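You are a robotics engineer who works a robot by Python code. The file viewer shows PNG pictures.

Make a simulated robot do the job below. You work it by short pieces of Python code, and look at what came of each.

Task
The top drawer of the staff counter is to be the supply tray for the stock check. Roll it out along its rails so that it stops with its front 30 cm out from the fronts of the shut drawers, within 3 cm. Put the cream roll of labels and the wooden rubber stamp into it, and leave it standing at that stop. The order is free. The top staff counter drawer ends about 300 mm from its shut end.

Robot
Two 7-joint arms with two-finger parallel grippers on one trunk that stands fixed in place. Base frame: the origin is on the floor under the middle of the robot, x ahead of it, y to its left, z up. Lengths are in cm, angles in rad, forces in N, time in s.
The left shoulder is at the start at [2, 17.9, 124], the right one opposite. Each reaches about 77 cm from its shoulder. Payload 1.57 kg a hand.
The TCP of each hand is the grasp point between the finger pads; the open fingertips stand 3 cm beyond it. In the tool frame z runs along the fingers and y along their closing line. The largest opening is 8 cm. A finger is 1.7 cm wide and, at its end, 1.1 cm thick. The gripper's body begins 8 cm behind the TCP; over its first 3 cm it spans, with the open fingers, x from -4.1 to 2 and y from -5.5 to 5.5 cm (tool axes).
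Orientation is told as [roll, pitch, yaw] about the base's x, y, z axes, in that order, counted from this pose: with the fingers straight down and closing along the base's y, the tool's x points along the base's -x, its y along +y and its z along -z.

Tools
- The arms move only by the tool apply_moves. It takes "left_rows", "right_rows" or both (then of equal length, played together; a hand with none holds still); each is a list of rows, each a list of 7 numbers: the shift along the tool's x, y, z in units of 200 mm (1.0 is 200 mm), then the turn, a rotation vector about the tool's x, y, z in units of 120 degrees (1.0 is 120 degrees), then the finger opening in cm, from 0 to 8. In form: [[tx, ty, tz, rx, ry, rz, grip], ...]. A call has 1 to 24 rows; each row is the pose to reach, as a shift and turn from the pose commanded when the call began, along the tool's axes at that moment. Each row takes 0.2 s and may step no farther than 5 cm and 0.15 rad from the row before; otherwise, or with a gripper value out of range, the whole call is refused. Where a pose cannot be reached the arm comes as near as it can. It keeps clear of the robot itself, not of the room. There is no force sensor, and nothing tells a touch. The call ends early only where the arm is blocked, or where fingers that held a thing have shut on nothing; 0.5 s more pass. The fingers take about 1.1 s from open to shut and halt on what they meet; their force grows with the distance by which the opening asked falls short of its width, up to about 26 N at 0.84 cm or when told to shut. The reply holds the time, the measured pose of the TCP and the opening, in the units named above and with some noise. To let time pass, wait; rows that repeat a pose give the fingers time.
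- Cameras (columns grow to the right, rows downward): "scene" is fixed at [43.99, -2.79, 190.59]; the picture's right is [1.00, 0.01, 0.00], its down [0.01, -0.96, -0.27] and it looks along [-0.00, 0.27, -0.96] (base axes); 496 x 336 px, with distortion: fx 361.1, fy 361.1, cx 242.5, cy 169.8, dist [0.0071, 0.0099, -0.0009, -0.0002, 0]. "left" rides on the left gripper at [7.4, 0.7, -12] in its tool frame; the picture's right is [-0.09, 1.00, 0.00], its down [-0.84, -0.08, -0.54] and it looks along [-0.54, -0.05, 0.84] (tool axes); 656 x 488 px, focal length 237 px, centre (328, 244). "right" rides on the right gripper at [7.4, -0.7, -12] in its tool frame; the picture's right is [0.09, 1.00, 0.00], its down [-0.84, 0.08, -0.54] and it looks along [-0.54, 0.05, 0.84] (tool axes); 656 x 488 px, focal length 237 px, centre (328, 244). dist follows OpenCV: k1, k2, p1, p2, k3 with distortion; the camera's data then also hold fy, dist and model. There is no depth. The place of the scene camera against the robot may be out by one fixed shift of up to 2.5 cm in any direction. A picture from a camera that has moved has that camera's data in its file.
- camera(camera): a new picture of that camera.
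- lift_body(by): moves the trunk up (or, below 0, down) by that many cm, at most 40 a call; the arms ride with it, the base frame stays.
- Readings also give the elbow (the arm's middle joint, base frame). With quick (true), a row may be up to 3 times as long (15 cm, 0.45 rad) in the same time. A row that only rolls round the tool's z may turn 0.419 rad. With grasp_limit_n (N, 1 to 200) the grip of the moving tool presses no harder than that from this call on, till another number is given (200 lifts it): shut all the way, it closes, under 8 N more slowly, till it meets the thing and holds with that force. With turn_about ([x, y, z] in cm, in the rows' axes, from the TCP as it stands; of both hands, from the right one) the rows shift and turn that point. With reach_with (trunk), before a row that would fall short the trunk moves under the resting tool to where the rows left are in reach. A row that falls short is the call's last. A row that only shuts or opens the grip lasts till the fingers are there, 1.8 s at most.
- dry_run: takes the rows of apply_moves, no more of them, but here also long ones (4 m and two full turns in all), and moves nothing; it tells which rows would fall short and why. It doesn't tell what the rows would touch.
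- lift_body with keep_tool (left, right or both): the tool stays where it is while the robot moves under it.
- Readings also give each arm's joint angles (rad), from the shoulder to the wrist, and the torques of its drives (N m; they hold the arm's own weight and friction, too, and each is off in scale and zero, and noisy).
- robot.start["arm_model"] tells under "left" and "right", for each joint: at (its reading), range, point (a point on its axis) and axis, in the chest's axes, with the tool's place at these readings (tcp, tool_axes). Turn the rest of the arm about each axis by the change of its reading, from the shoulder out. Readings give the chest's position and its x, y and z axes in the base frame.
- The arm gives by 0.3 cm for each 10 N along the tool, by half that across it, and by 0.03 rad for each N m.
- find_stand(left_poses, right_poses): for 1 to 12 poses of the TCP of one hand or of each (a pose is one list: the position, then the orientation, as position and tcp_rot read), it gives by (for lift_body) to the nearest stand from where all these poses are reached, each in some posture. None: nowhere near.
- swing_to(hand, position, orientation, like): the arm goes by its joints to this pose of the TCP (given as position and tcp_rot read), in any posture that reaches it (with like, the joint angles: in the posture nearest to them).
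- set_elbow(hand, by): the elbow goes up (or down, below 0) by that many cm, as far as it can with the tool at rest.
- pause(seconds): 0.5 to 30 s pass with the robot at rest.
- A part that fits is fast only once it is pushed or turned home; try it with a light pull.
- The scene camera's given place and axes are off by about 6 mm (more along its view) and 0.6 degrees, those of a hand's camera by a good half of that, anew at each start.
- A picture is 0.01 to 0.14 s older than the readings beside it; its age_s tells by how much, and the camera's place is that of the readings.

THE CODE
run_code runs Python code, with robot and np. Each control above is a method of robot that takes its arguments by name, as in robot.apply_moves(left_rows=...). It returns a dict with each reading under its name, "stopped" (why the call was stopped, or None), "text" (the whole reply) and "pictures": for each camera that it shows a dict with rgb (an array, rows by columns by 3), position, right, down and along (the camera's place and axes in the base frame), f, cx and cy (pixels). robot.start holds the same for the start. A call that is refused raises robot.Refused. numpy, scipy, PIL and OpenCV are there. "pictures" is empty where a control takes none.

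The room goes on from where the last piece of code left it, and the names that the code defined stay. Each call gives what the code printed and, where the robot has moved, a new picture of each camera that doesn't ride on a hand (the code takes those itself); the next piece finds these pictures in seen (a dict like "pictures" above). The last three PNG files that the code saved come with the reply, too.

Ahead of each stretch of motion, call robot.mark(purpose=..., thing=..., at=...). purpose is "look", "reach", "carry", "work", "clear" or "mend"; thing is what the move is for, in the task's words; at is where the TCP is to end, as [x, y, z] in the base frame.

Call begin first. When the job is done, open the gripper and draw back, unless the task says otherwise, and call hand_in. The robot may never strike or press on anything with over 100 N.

Request:
begin()

```text
The code runs in /workdir/runs/start0.
clock: 0.0
left_position: [40.38, 38.07, 114.72]
left_tcp_rot: [0.001, 0.0, -0.001]
left_gripper_width: 8.02
left_joint angles: [1.511, 1.143, -1.073, 1.496, 1.508, -2.011, 0.333]
left_joint torques: [9.78, 0.43, 4.61, 0.66, 0.01, 0.07, -0.02]
left_elbow: [16.49, 43.19, 124.32]
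right_position: [40.0, 1.21, 116.71]
right_tcp_rot: [0.0, 0.0, 0.0]
right_gripper_width: 8.0
right_joint angles: [1.607, 0.211, -1.141, 1.508, 1.581, -2.011, 1.306]
right_joint torques: [11.25, 0.0, 6.81, 0.2, 0.13, -0.08, 0.01]
right_elbow: [30.73, -21.66, 126.07]
trunk travel left (down, up): [-29.3, 27.7]
chest position: [-0.09, 0.08, 123.98]
chest axes: [[1.0, 0.0, 0.0], [0.0, 1.0, 0.0], [0.0, 0.0, 1.0]]
at 0 s; pictures: scene
```

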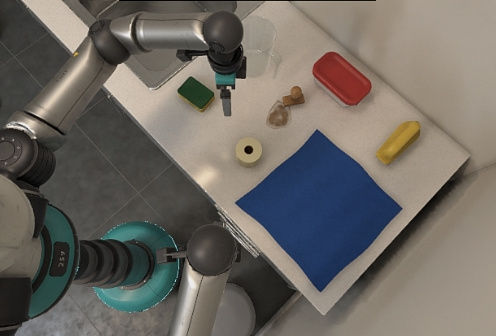

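```python
from PIL import Image
import cv2
print(robot.start.keys())
print(robot.start['arm_model'])
P={}
for c in ['scene','left','right']:
    r=robot.camera(camera=c)
    p=r['pictures'][c]; P[c]=p
    print(c,{k:v for k,v in p.items() if k!='rgb'})
    im=Image.fromarray(p['rgb']); s=3 if c=='scene' else 2
    im.resize((im.width*s,im.height*s),Image.LANCZOS).save(c+'.png')
print(r['text'])
```

```text
dict_keys(['stopped', 'text', 'clock', 'left_position', 'left_tcp_rot', 'left_gripper_width', 'left_joint angles', 'left_joint torques', 'left_elbow', 'right_position', 'right_tcp_rot', 'right_gripper_width', 'right_joint angles', 'right_joint torques', 'right_elbow', 'trunk travel left (down, up)', 'chest position', 'chest axes', 'pictures', 'arm_model'])
{'left': {'at': [1.51146, 1.14302, -1.07425, 1.49627, 1.50814, -2.0101, 0.33301], 'range': [[-1.15192, 2.96706], [-0.40143, 2.56563], [-2.56563, 2.56563], [0.03491, 2.51327], [-2.86234, 2.86234], [-2.00713, 2.00713], [-3.00197, 3.00197]], 'point': [[2.0, 11.32, 0.0], [2.0, 17.92, 0.0], [5.62, 25.87, -0.22], [16.4, 43.39, 0.49], [24.75, 43.49, 3.99], [40.39, 38.08, 11.76], [40.39, 38.08, 6.26]], 'axis': [[0.0, -1.0, 0.0], [0.0594, 0.0, 0.9982], [-0.4141, -0.9099, 0.0246], [0.3805, -0.1976, -0.9034], [-0.8554, 0.296, -0.425], [-0.3269, -0.9451, -0.0003], [0.0001, -0.0003, 1.0]], 'slides': [False, False, False, False, False, False, False], 'tcp': [40.38, 38.08, -9.24], 'tool_axes': [[-1.0, 0.0, 0.0001], [0.0, 1.0, 0.0003], [-0.0001, 0.0003, -1.0]]}, 'right': {'at': [1.6078, 0.21171, -1.14057, 1.50779, 1.58109, -2.0101, 1.30551], 'range': [[-1.15192, 2.96706], [-0.40143, 2.56563], [-2.56563, 2.56563], [0.03491, 2.51327], [-2.86234, 2.86234], [-2.00713, 2.00713], [-3.00197, 3.00197]], 'point': [[2.0, -11.32, 0.0], [2.0,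 -17.92, 0.0], [10.54, -19.76, 0.32], [30.95, -21.52, 2.25], [35.71, -14.76, 5.94], [40.04, 1.21, 13.71], [40.04, 1.21, 8.21]], 'axis': [[0.0, -1.0, 0.0], [0.037, 0.0, -0.9993], [0.977, -0.2101, 0.0362], [-0.1212, -0.4077, 0.905], [0.2366, 0.8736, 0.4252], [0.9652, -0.2614, 0.0001], [0.0001, 0.0, -1.0]], 'slides': [False, False, False, False, False, False, False], 'tcp': [40.04, 1.21, -7.29], 'tool_axes': [[-1.0, -0.0008, -0.0001], [-0.0008, 1.0, 0.0], [0.0001, 0.0, -1.0]]}}
scene {'position': array([ 43.99,  -2.79, 190.59]), 'right': array([0.9999, 0.0143, 0.    ]), 'down': array([ 0.0137, -0.9634, -0.2676]), 'along': array([-0.0038,  0.2676, -0.9635]), 'f': 361.1, 'cx': 242.5, 'cy': 169.8, 'fy': 361.1, 'dist': array([ 0.0071,  0.0099, -0.0009, -0.0002,  0.    ]), 'model': 'radial', 'age_s': 0.079}
left {'position': array([ 33.19,  38.61, 126.85]), 'right': array([9.290e-02, 9.956e-01, 4.000e-04]), 'down': array([ 0.8364, -0.0783,  0.5425]), 'along': array([ 0.5402, -0.0501, -0.8401]), 'f': 237.3, 'cx': 328.0, 'cy': 244.0, 'age_s': 0.02}
right {'position': array([ 32.75,   0.48, 128.72]), 'right': array([-0.092 ,  0.9958,  0.0011]), 'down': array([0.8354, 0.0766, 0.5444]), 'along': array([ 0.5419,  0.051 , -0.8388]), 'f': 237.3, 'cx': 328.0, 'cy': 244.0, 'age_s': 0.044}
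taken
at 0 s; pictures: scene.png, left.png, right.png
```

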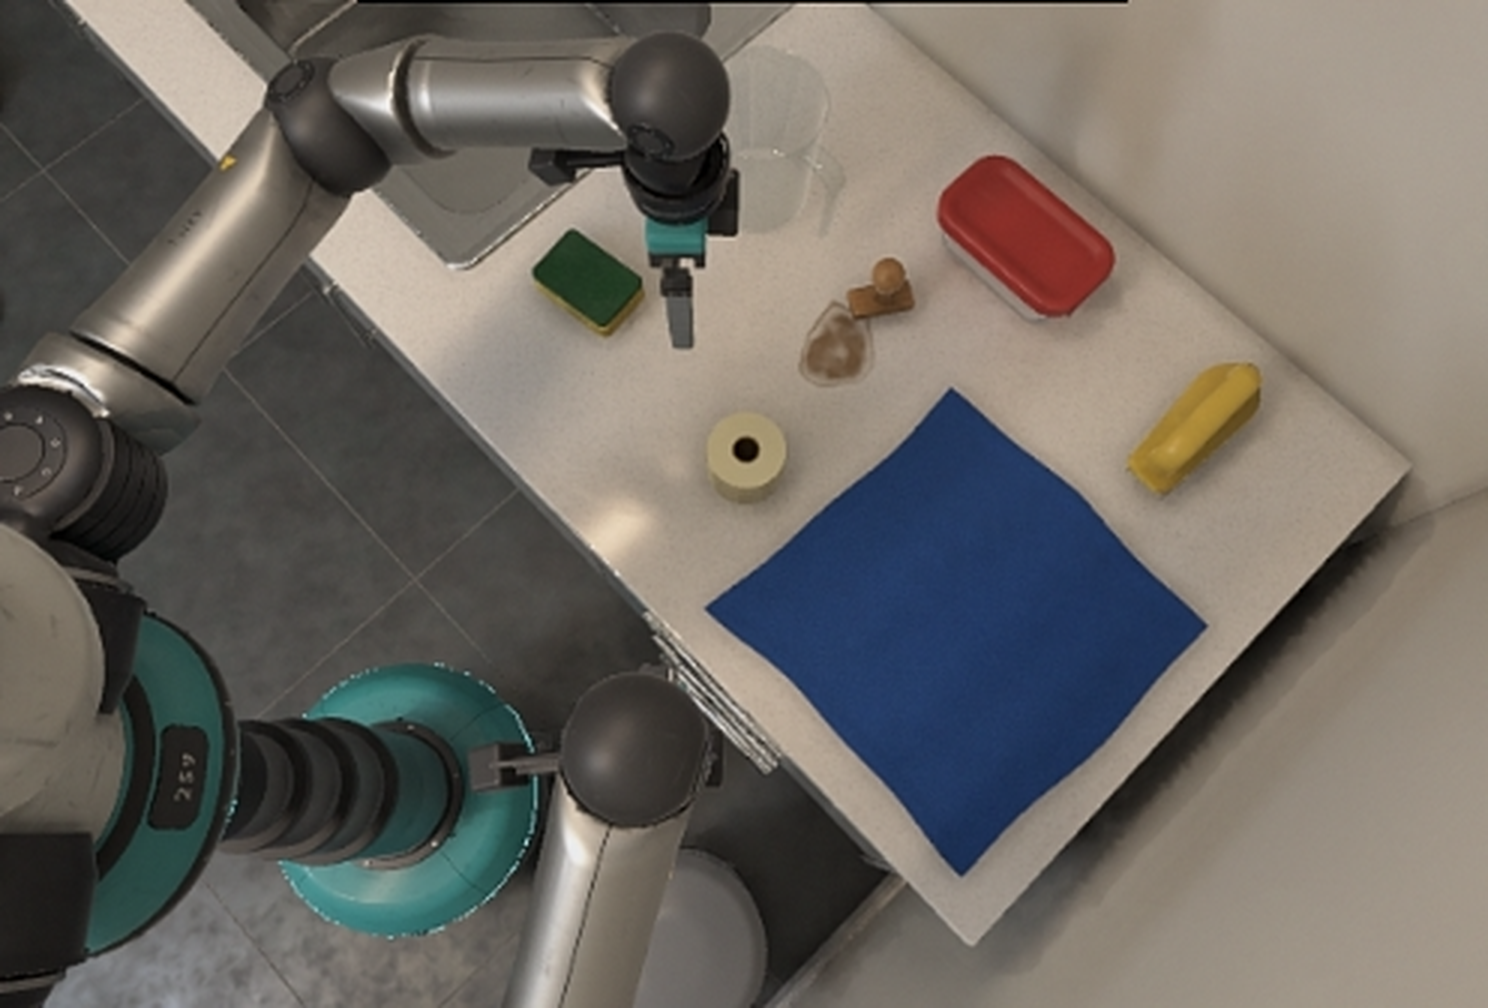

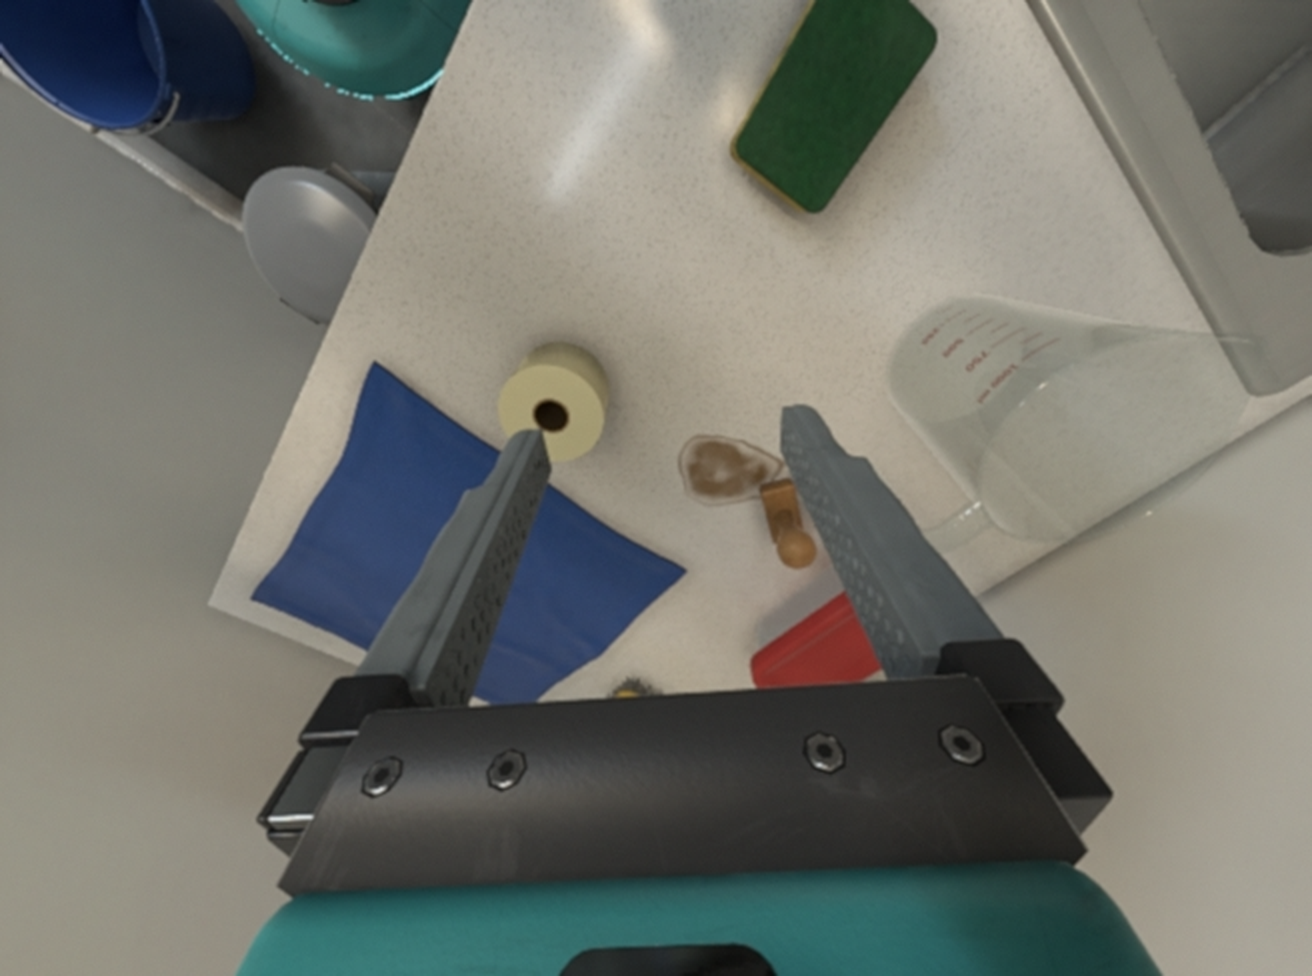

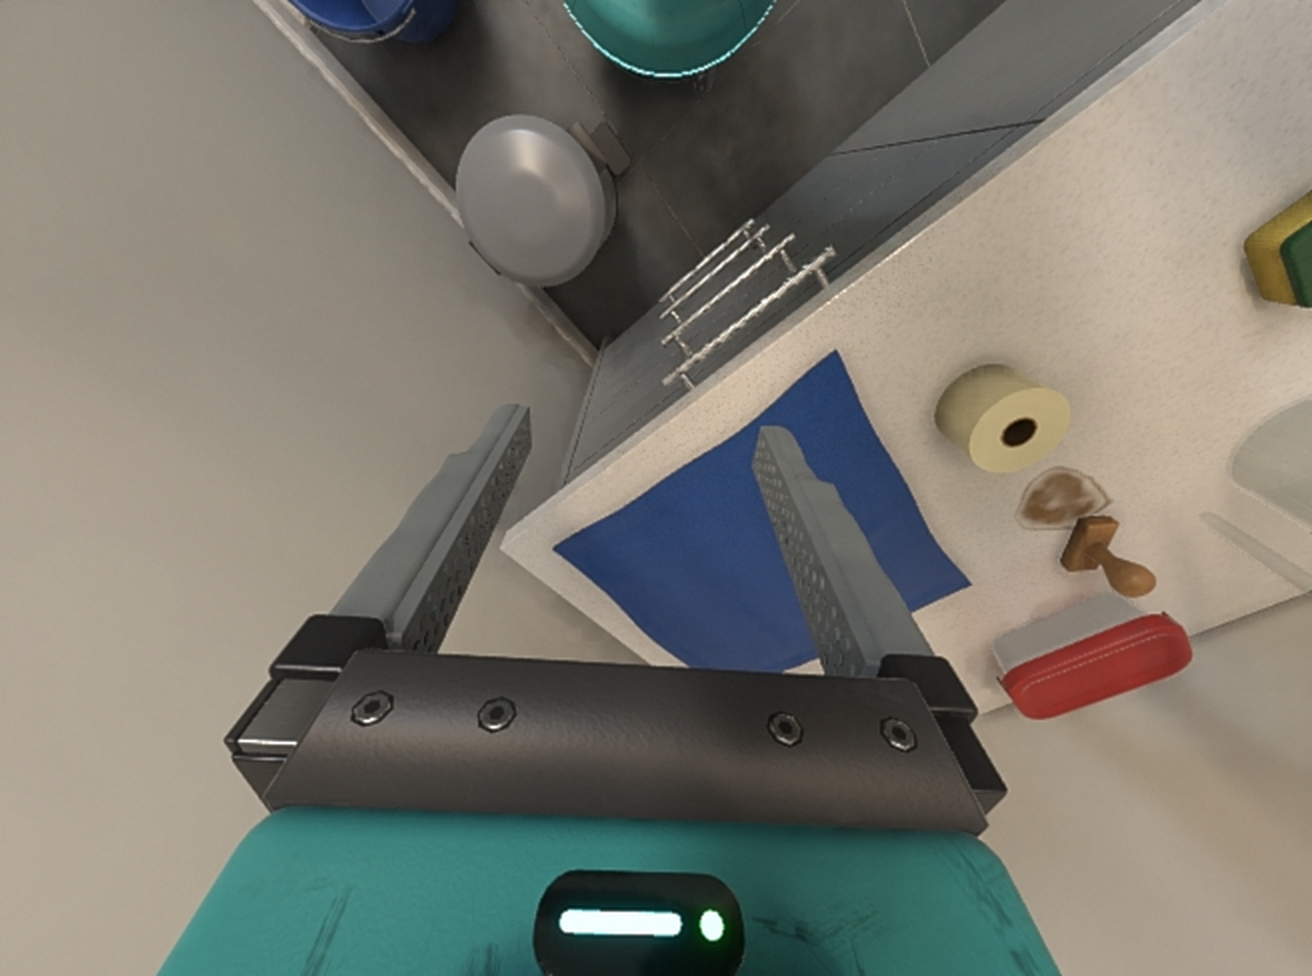

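```python
def crop(p,box,s,name,grid=10):
    from PIL import ImageDraw
    im=Image.fromarray(p['rgb']).crop(box); im=im.resize((im.width*s,im.height*s),Image.BICUBIC)
    d=ImageDraw.Draw(im)
    x0,y0,x1,y1=box
    for x in range((x0//grid+1)*grid,x1,grid):
        X=(x-x0+0.5)*s; d.line([(X,0),(X,8)],fill=(255,255,0)); d.text((X+2,8),str(x),fill=(255,255,0))
    for y in range((y0//grid+1)*grid,y1,grid):
        Y=(y-y0+0.5)*s; d.line([(0,Y),(8,Y)],fill=(255,255,0)); d.text((10,Y-4),str(y),fill=(255,255,0))
    im.save(name)
def ray(p,u,v):
    if 'dist' in p:
        K=np.array([[p['f'],0,p['cx']],[0,p.get('fy',p['f']),p['cy']],[0,0,1]])
        x,y=cv2.undistortPoints(np.array([[[u,v]]],float),K,np.array(p['dist'],float))[0,0]
    else:
        x=(u-p['cx'])/p['f']; y=(v-p['cy'])/p['f']
    d=np.array(p['along'])+x*np.array(p['right'])+y*np.array(p['down'])
    return np.array(p['position'],float),d/np.linalg.norm(d)
def proj(p,X):
    X=np.atleast_2d(np.array(X,float))-p['position']
    c=np.stack([X@p['right'],X@p['down'],X@p['along']],1)
    if 'dist' in p:
        K=np.array([[p['f'],0,p['cx']],[0,p.get('fy',p['f']),p['cy']],[0,0,1]])
        return cv2.projectPoints(c,np.zeros(3),np.zeros(3),K,np.array(p['dist'],float))[0][:,0]
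    return np.stack([p['cx']+p['f']*c[:,0]/c[:,2],p['cy']+p['f']*c[:,1]/c[:,2]],1)
def tri(*obs):
    A=np.zeros((3,3));b=np.zeros(3);R=[]
    for p,u,v in obs:
        o,d=ray(p,u,v);M=np.eye(3)-np.outer(d,d);A+=M;b+=M@o;R.append((o,M))
    X=np.linalg.solve(A,b)
    return X.round(2),[round(float(np.linalg.norm(M@(X-o))),2) for o,M in R]
def onz(p,u,v,z):
    o,d=ray(p,u,v);return (o+d*(z-o[2])/d[2]).round(2)
crop(P['right'],(270,70,470,220),6,'a.png')
crop(P['scene'],(190,180,350,330),7,'b.png')
crop(P['scene'],(220,70,340,180),9,'c.png')
S,L,R=P['scene'],P['left'],P['right']
def s3(x,y): return (S,x/3-.5+1/6,y/3-.5+1/6)
def l2(x,y): return (L,x/2-.25,y/2-.25)
def r2(x,y): return (R,x/2-.25,y/2-.25)
print('hole',tri(s3(746,449),l2(551,415),r2(1019,431)),tri(l2(551,415),r2(1019,431)))
print('cloth1',tri(s3(706,608),l2(374,361),r2(836,350)),tri(l2(374,361),r2(836,350)))
print('cloth2',tri(s3(951,388),l2(686,571),r2(971,585)),tri(l2(686,571),r2(971,585)))
print('cloth3',tri(s3(962,877),l2(251,598),r2(553,548)),tri(l2(251,598),r2(553,548)))
print('corner',tri(s3(972,945),l2(209,603),r2(502,547)),tri(l2(209,603),r2(502,547)))
print('knob',tri(s3(888,274),l2(796,548),r2(1134,579)),tri(l2(796,548),r2(1134,579)))
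```

```text
hole (array([45.83, 29.63, 95.99]), [0.72, 0.5, 0.34]) (array([46.34, 29.86, 95.64]), [0.03, 0.03])
cloth1 (array([42.33, 15.71, 91.01]), [0.75, 0.43, 0.37]) (array([42.73, 15.88, 90.81]), [0.03, 0.03])
cloth2 (array([65.82, 37.98, 91.31]), [0.65, 0.59, 0.41]) (array([66.81, 38.52, 90.61]), [0.02, 0.02])
cloth3 (array([65.07, -7.39, 91.23]), [0.92, 0.7, 0.27]) (array([65.61, -7.19, 91.06]), [0.22, 0.22])
corner (array([ 65.82, -12.87,  90.74]), [1.0, 0.67, 0.4]) (array([ 66.25, -12.54,  90.7 ]), [0.2, 0.2])
knob (array([58.97, 47.17, 96.84]), [0.49, 0.5, 0.36]) (array([59.79, 47.83, 96.21]), [0.06, 0.06])
at 0 s; pictures: a.png, b.png, c.png
```

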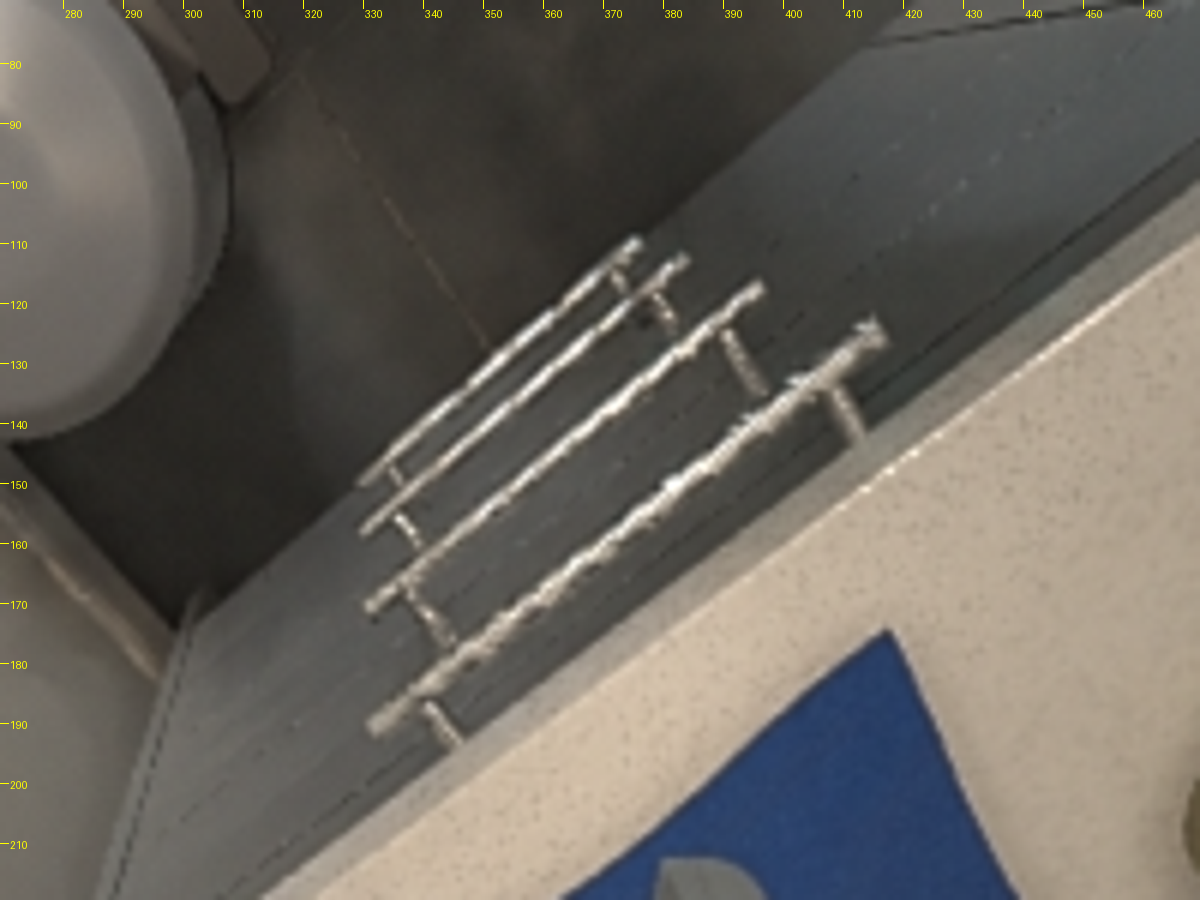

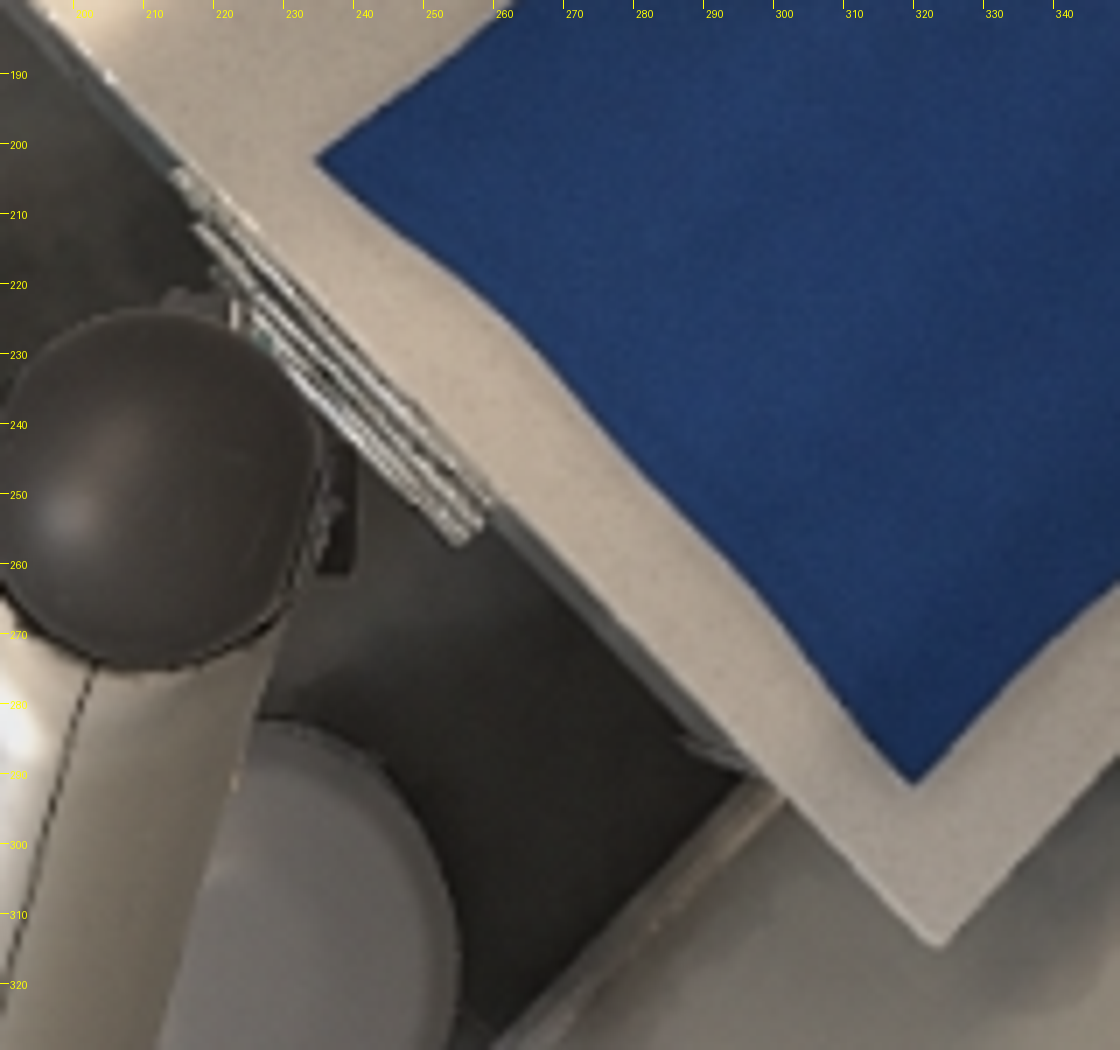

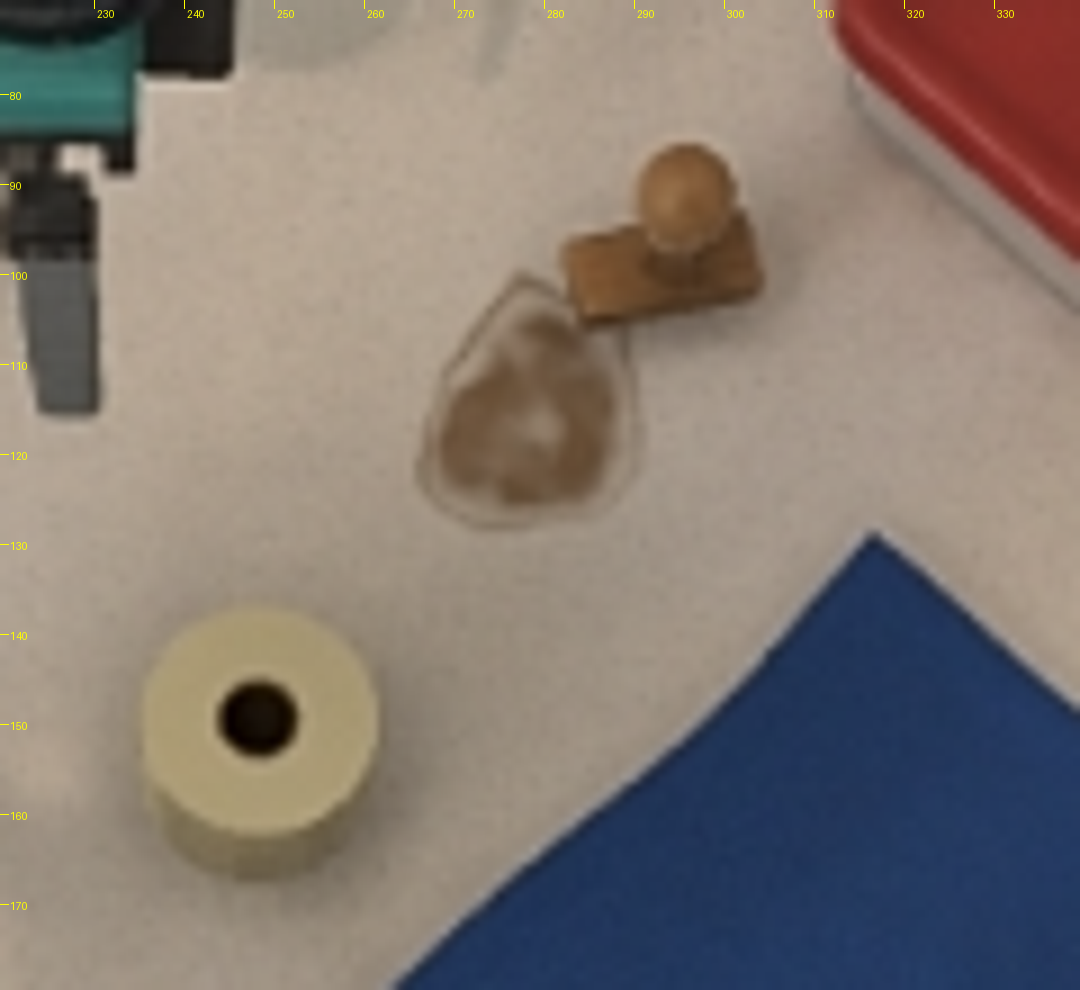

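```python
from scipy.optimize import least_squares
from scipy.spatial.transform import Rotation as Rot
pts=np.array([[46.34,29.86,95.64],[42.73,15.88,90.81],[66.81,38.52,90.61],[65.61,-7.19,90.9],[66.25,-12.54,90.6],[59.79,47.83,96.21]])
uv=np.array([[248.2,149.3],[234.4,202.2],[316.6,128.7],[320,292],[323.3,315],[295.8,91]])
def adj(p,x):
    q=dict(p);q['position']=p['position']+x[:3];Rm=Rot.from_rotvec(x[3:]).as_matrix()
    for k in['right','down','along']: q[k]=Rm@p[k]
    return q
sol=least_squares(lambda x:np.r_[(proj(adj(S,x),pts)-uv).ravel(),x[:3]/1.5,x[3:]/0.008],np.zeros(6))
print(sol.x,sol.fun.round(2)); SX=sol.x; S2=adj(S,SX)
# counter edge
E=[onz(R,u,v,90.6) for u,v in [(251,273.3),(413.7,151),(440,131.7),(469,108.7),(613,0)]]
print(E)
E2=[onz(L,u,v,90.6) for u,v in [(104.3,301.3),(236,0)]];print(E2)
E3=[onz(S2,u,v,90.6) for u,v in [(323.3,315),(205.2,190.5),(103,85),(21.5,0)]];print(E3)
for e in (E,E2,E3):
    d=e[-1]-e[0];print(np.degrees(np.arctan2(d[1],d[0])))
print('far corner',onz(S2,470.3,155.5,90.6))
print('handle ends',tri((R,415.5,123.7),(S2,214.5,204)),tri((R,331,190.7),(S2,259.5,251.5)))
for z in (76,78,80,82,84): print(z,onz(R,415.5,123.7,z),onz(R,331,190.7,z),onz(S2,214.5,204,z),onz(S2,259.5,251.5,z))
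print('roll',[onz(S2,u,v,95.6) for u,v in [(235,149.3),(261.5,149.3),(248.2,136.5),(248.2,162.2)]])
print('roll L',[onz(L,u/2,v/2,95.6) for u,v in [(499,410),(604,415),(552,365)]])
```

```text
[ 0.98820987  0.42555697 -0.79165388  0.0034053  -0.00397688  0.002275  ] [-0.19  0.54 -0.35  0.78  0.86 -0.01  0.05  0.06 -0.11 -0.93 -0.09 -0.4
  0.66  0.28 -0.53  0.43 -0.5   0.28]
[array([ 66.08, -12.49,  90.6 ]), array([39.32, 14.27, 90.6 ]), array([36.34, 17.34, 90.6 ]), array([33.11, 20.36, 90.6 ]), array([21.08, 32.35, 90.6 ])]
[array([ 66.64, -12.87,  90.6 ]), array([23.96, 29.39, 90.6 ])]
[array([ 66.27, -12.76,  90.6 ]), array([34.55, 19.33, 90.6 ]), array([ 2.05, 51.58, 90.6 ]), array([-27.75,  81.47,  90.6 ])]
135.1020404611523
135.28330623118774
134.93608441590052
far corner [110.48  30.95  90.6 ]
handle ends (array([36.46, 17.61, 78.65]), [0.12, 0.12]) (array([50.33,  3.08, 80.9 ]), [0.29, 0.29])
76 [36.75 18.43 76.  ] [52.12  3.02 76.  ] [36.17 18.17 76.  ] [50.57  3.62 76.  ]
78 [36.59 17.75 78.  ] [51.38  2.93 78.  ] [36.33 17.81 78.  ] [50.48  3.52 78.  ]
80 [36.44 17.06 80.  ] [50.65  2.83 80.  ] [36.48 17.45 80.  ] [50.38  3.41 80.  ]
82 [36.29 16.38 82.  ] [49.92  2.73 82.  ] [36.64 17.09 82.  ] [50.28  3.31 82.  ]
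84 [36.14 15.7  84.  ] [49.18  2.64 84.  ] [36.79 16.73 84.  ] [50.18  3.2  84.  ]
roll [array([42.76, 29.97, 95.6 ]), array([50.06, 30.1 , 95.6 ]), array([46.35, 33.79, 95.6 ]), array([46.44, 26.32, 95.6 ])]
roll L [array([45.7 , 26.28, 95.6 ]), array([46.77, 33.63, 95.6 ]), array([42.85, 30.71, 95.6 ])]
at 0 s; pictures: none, as the robot has not moved
```

```python
D=np.array([1,1,0])/2**.5; T=np.array([-1,1,0])/2**.5; Z=np.array([0,0,1.])
def W(d,t,z): return d*D+t*T+z*Z
def DT(X): X=np.array(X,float); return np.array([X@D,X@T,X[2]]).round(2)
R0=np.diag([-1.,1,-1])
def rot2M(rpy): return Rot.from_euler('xyz',rpy).as_matrix()@R0
def M2rot(M): return Rot.from_matrix(M@R0.T).as_euler('xyz')
def ond(p,u,v,d):
    o,r=ray(p,u,v); return DT(o+r*(d-o@D)/(r@D))
print('wall',DT(onz(R,127,0,8)),DT(onz(R,295,182,8)))
for d in (40.5,41,41.5): print(d,'seams',ond(R,417.5,76.5,d),ond(R,521,61,d),ond(R,288,218,d),ond(R,301,173,d),'top',ond(R,469,93,d),ond(R,320,207,d),'2nd',ond(R,430,100,d),ond(R,412,99,d))
AM=robot.start['arm_model']
def fk(h,q,ch=np.array([0,0,124.]),allp=False):
    m=AM[h];Rm=np.eye(3);tt=np.zeros(3);ps=[]
    for i in range(7):
        a=np.array(m['axis'][i]);a/=np.linalg.norm(a);p=np.array(m['point'][i])
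        ps.append(Rm@p+tt+ch)
        Ri=Rot.from_rotvec(a*(q[i]-m['at'][i])).as_matrix()
        tt=tt+Rm@(p-Ri@p);Rm=Rm@Ri
    X=Rm@np.array(m['tcp'])+tt+ch; M=Rm@np.array(m['tool_axes']).T
    return (X,M,ps) if allp else (X,M)
def Mh(phi,s=1):
    z=np.sin(phi)*D-np.cos(phi)*Z; x=s*T; return np.stack([x,np.cross(z,x),z],1)
def row(X0,M0,X,M,g):
    return list(M0.T@(X-X0)/20)+list(Rot.from_matrix(M0.T@M).as_rotvec()/np.radians(120))+[float(g)]
st=robot.start
cur={h:(np.array(st[h+'_position']),rot2M(st[h+'_tcp_rot']),8.0) for h in('left','right')}
X0,M0,_=cur['right']
for deg in (45,55,65,80):
    M=Mh(np.radians(deg));G=W(37.8,-23.8,80)-1.0*M[:,2]
    rows=[row(X0,M0,X,M,4) for X in (G-10*M[:,2],G,G-15*D,G-30*D,G-30*D-6*M[:,2])]
    r=robot.dry_run(right_rows=rows);print(deg,r['text'])
print(r.keys())
```

```text
wall [-44.23 -61.37   8.  ] [ 43.41 -61.44   8.  ]
40.5 seams [40.5   3.85 27.35] [40.5   3.83 80.31] [ 40.5  -52.32  65.28] [ 40.5  -53.16  17.81] top [40.5  -3.07 76.89] [ 40.5  -39.38  75.86] 2nd [40.5  -5.45 63.06] [40.5  -5.71 49.52]
41 seams [41.    4.64 24.37] [41.    4.61 78.88] [ 41.   -53.19  63.42] [ 41.   -54.06  14.55] top [41.   -2.49 75.37] [ 41.   -39.86  74.31] 2nd [41.   -4.94 61.12] [41.  -5.2 47.2]
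41.5 seams [41.5   5.42 21.39] [41.5   5.4  77.46] [ 41.5  -54.06  61.55] [ 41.5  -54.95  11.29] top [41.5  -1.91 73.85] [ 41.5  -40.35  72.76] 2nd [41.5  -4.43 59.19] [41.5  -4.7  44.87]
45 every row is in reach
55 every row is in reach
65 every row is in reach
80 every row is in reach
dict_keys(['stopped', 'text', 'every row is in reach', 'pictures'])
at 0 s; pictures: scene
```

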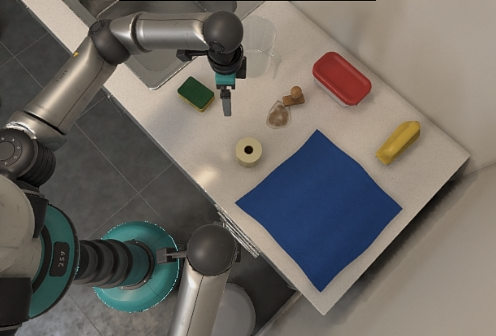

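```python
from scipy.spatial.transform import Slerp
from scipy.interpolate import PchipInterpolator
def plan(h,wps,vmax=3.6,wmax=0.12,nmin=3,n=None):
    X0,M0,g0=cur[h]
    Xs=np.array([X0]+[w[0] for w in wps]);Rs=Rot.from_matrix([M0]+[w[1] for w in wps]);gs=np.array([g0]+[w[2] for w in wps])
    rv=(Rs[0].inv()*Rs).as_rotvec()
    c=[max(np.linalg.norm(Xs[i+1]-Xs[i])/vmax,(Rs[i].inv()*Rs[i+1]).magnitude()/wmax,1e-3) for i in range(len(wps))]
    s=np.r_[0,np.cumsum(c)]
    if n is None: n=max(nmin,int(np.ceil(s[-1]+2)))
    w=np.ones(n)
    if n>=5: w[[0,-1]]=0.35; w[[1,-2]]=0.72
    elif n>=3: w[[0,-1]]=0.55
    u=np.cumsum(w)/w.sum()*s[-1]; u[-1]=s[-1]
    f=PchipInterpolator(s,np.c_[Xs,rv,gs])
    return [(v[:3],M0@Rot.from_rotvec(v[3:6]).as_matrix(),float(np.clip(v[6],0,8))) for v in f(u)]
def show(r,h):
    print('t',r['clock'],'stop',r['stopped'],h,r[h+'_position'],DT(r[h+'_position']),'cmd',DT(cur[h][0]),r[h+'_tcp_rot'],M2rot(cur[h][1]).round(3),'w',r[h+'_gripper_width'])
    print('  q',r[h+'_joint angles'],'tau',r[h+'_joint torques'],'elbow',r[h+'_elbow'],'chest',r['chest position'])
def play(h,poses,**kw):
    for i in range(0,len(poses),24):
        ch=poses[i:i+24];X0,M0,_=cur[h]
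        r=robot.apply_moves(**{h+'_rows':[row(X0,M0,*p) for p in ch]},**kw)
        cur[h]=ch[-1];show(r,h)
        if r['stopped']: print(r['text']);break
    return r
def dry(h,poses):
    X0,M0,_=cur[h]
    idx=np.unique(np.linspace(0,len(poses)-1,min(24,len(poses))).round().astype(int))
    return robot.dry_run(**{h+'_rows':[row(X0,M0,*poses[i]) for i in idx]})['text']
def snap(c,name=None,s=2):
    p=robot.camera(camera=c)['pictures'][c];im=Image.fromarray(p['rgb'])
    im.resize((im.width*s,im.height*s),Image.LANCZOS).save(name or c+'.png');return p
MH=Mh(np.radians(60));B=W(37.8,-23.8,80)
pre=B-9*MH[:,2]
ps=plan('right',[(pre,MH,4.5)]);print(len(ps));t=dry('right',ps);print(t)
if t.startswith('every'):
    robot.mark(purpose='reach',thing='top drawer handle',at=list(B-MH[:,2]))
    r=play('right',ps)
    R1=snap('right')
```

```text
13
every row is in reach
t 3.0 stop None right [37.97, 4.4, 84.5] [ 29.96 -23.74  84.5 ] cmd [ 30.01 -23.8   84.5 ] [1.049, -0.003, -0.78] [ 1.047  0.    -0.785] w 4.51
  q [0.379, 0.585, -1.194, 1.848, -0.058, -0.515, 2.299] tau [5.61, 0.16, 5.13, 4.03, -0.4, 0.85, 0.08] elbow [12.6, -31.93, 100.78] chest [-0.1, 0.08, 123.95]
at 3 s; pictures: scene, right.png
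```

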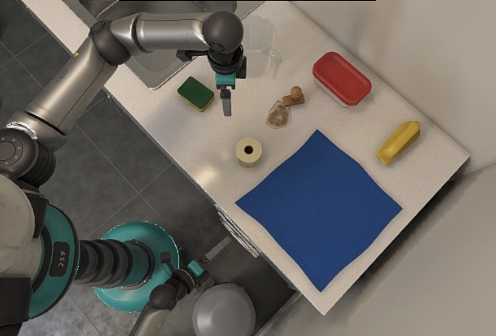

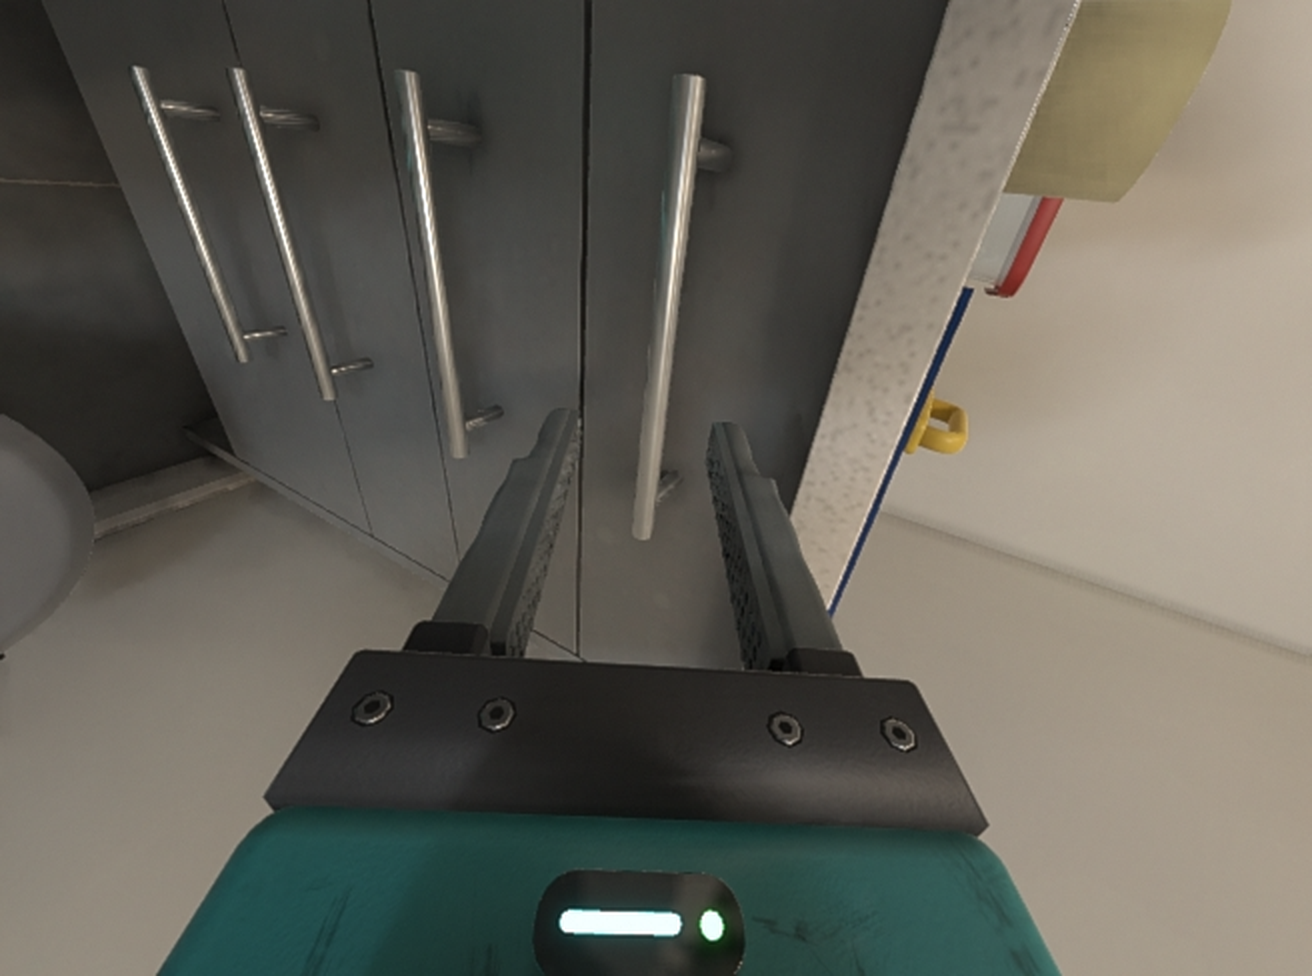

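```python
def h2(p,x,y): return (p,x/2-.25,y/2-.25)
for n,a,b in [('endL',(415.5,123.7),(689,77)),('endR',(331,190.7),(642,537)),('2L',(396,117),(406,72)),('2R',(330.5,171),(459,456)),('2postfoot L',(397,135),(478,133)),('2postfoot R',(345,177),(500,412)),('3L',(383.5,112.3),(235,69)),('3R',(329.7,158),(329,399))]:
    X,e=tri((R,*a),h2(R1,*b));print(n,DT(X),e)
for d in (41,41.5,42): print(d,'seam',ond(*h2(R1,588,5),d),ond(*h2(R1,578,655),d),'foot',ond(*h2(R1,722,157),d),ond(*h2(R1,675,479),d))
print('edge',ond(*h2(R1,945,0),37.87),ond(*h2(R1,792,510),37.87),ond(*h2(R1,1076,0),37.87),ond(*h2(R1,828,605),37.87))
print('bar thick',ond(*h2(R1,652,320),37.8),ond(*h2(R1,677,320),37.8))
```

```text
endL [ 37.81 -13.48  80.08] [0.23, 0.23]
endR [ 38.   -33.66  79.93] [0.24, 0.24]
2L [ 37.91 -13.53  65.48] [0.31, 0.31]
2R [ 38.06 -33.69  64.99] [0.21, 0.21]
2postfoot L [ 41.32 -15.39  66.04] [0.34, 0.34]
2postfoot R [ 41.74 -31.57  65.34] [0.28, 0.28]
3L [ 37.99 -13.53  50.55] [0.34, 0.34]
3R [ 38.13 -33.86  49.83] [0.23, 0.23]
41 seam [ 41.   -10.49  73.41] [ 41.   -51.73  73.33] foot [ 41.   -15.21  80.33] [ 41.   -30.81  80.23]
41.5 seam [ 41.5  -10.36  73.03] [ 41.5  -52.53  72.95] foot [ 41.5  -15.18  80.11] [ 41.5  -31.14  80.01]
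42 seam [ 42.   -10.22  72.65] [ 42.   -53.34  72.58] foot [ 42.   -15.15  79.89] [ 42.   -31.47  79.79]
edge [ 37.87 -11.6   87.42] [ 37.87 -28.08  87.52] [ 37.87 -11.69  90.37] [ 37.87 -32.37  90.39]
bar thick [ 37.8  -21.38  79.52] [ 37.8  -21.14  80.73]
at 3 s; pictures: none, as the robot has not moved
```

```python
B=W(37.9,-23.7,80.05);G=B-1.1*MH[:,2]
robot.mark(purpose='reach',thing='top drawer handle',at=list(G))
r=play('right',plan('right',[(G,MH,3.0)],vmax=2.8)+[(G,MH,0.0)])
R2=snap('right')
pull=plan('right',[(G-30*D,MH,0.0)],vmax=2.0);print(len(pull),dry('right',pull))
```

```text
t 5.1 stop None right [43.17, 9.45, 80.94] [ 37.21 -23.84  80.94] cmd [ 36.95 -23.7   80.6 ] [1.058, -0.003, -0.779] [ 1.047  0.    -0.785] w 1.17
  q [0.483, 0.34, -1.232, 1.463, -0.061, -0.384, 2.306] tau [4.33, 0.07, 1.89, 2.44, 0.32, -0.46, -0.02] elbow [16.2, -24.95, 99.3] chest [-0.1, 0.08, 123.97]
17 every row is in reach
at 5 s; pictures: scene, right.png
```

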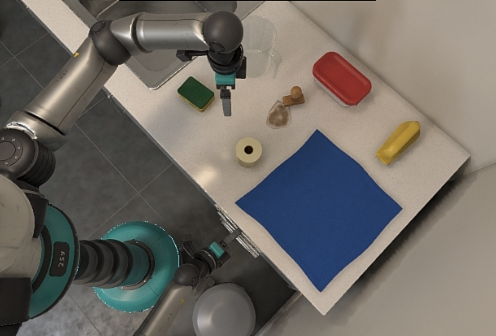

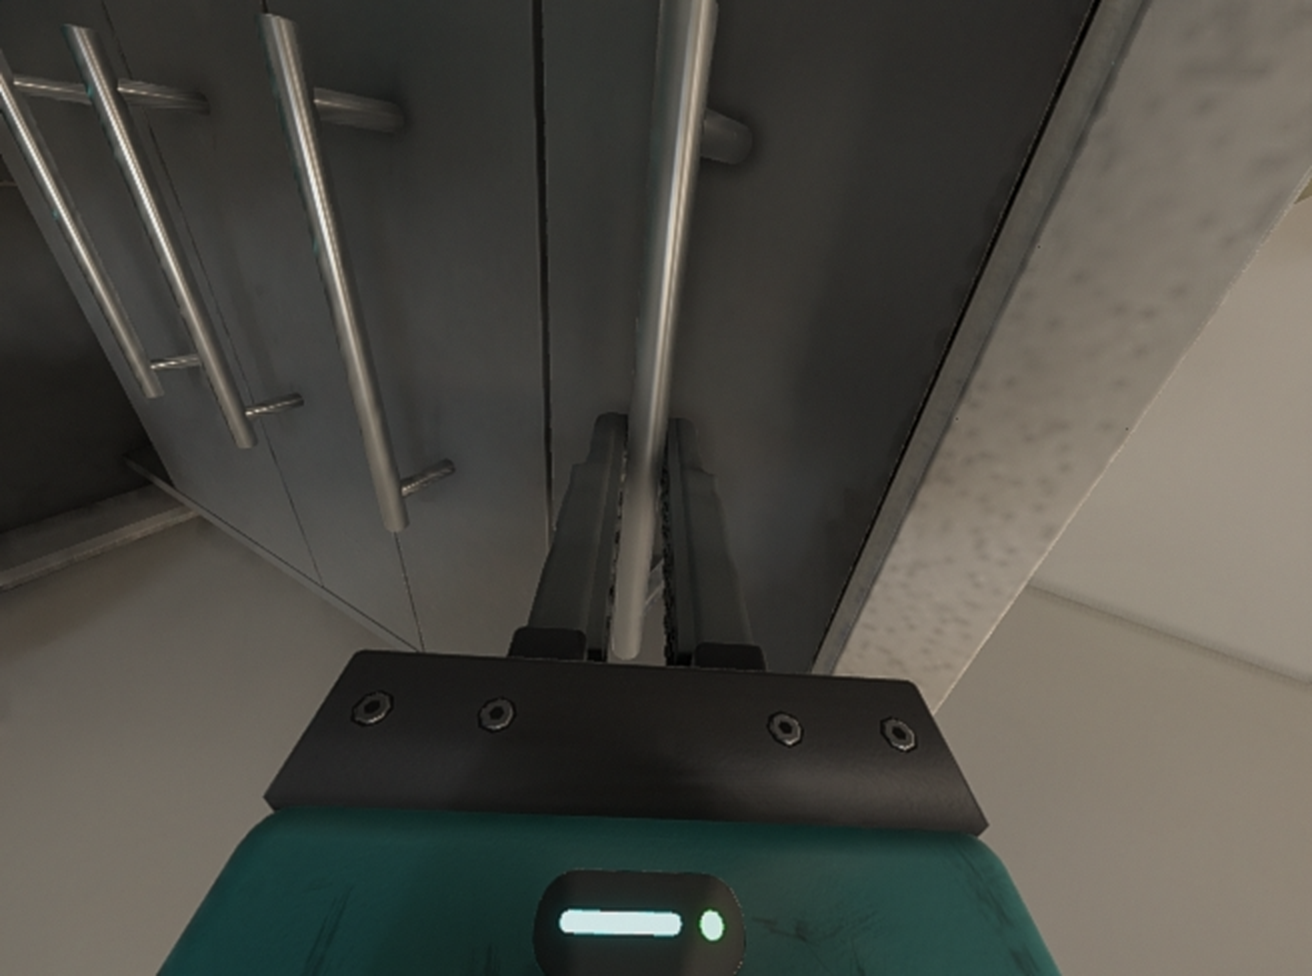

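```python
Gm=np.array(r['right_position']);off=W(0,-0.08,0.4)
end=G+off-29.8*D
pull=plan('right',[(end-off,MH,0.0)],vmax=2.0)
pull=[(X+off*min(1,(i+1)/2),M,g) for i,(X,M,g) in enumerate(pull)]
robot.mark(purpose='work',thing='top drawer',at=list(end))
r=play('right',pull)
R3=snap('right');S3=adj(snap('scene',s=3),SX);L3=snap('left')
```

```text
t 8.8 stop None right [21.87, -11.73, 81.03] [  7.17 -23.76  81.03] cmd [  7.15 -23.78  81.  ] [1.055, 0.001, -0.78] [ 1.047  0.    -0.785] w 1.17
  q [-0.614, 0.899, -0.501, 2.046, -0.496, -0.005, 2.403] tau [-1.27, 7.81, 2.48, 2.12, 0.01, -0.47, -0.06] elbow [-6.95, -39.99, 106.91] chest [-0.09, 0.13, 124.0]
at 9 s; pictures: scene, right.png, scene.png, left.png
```

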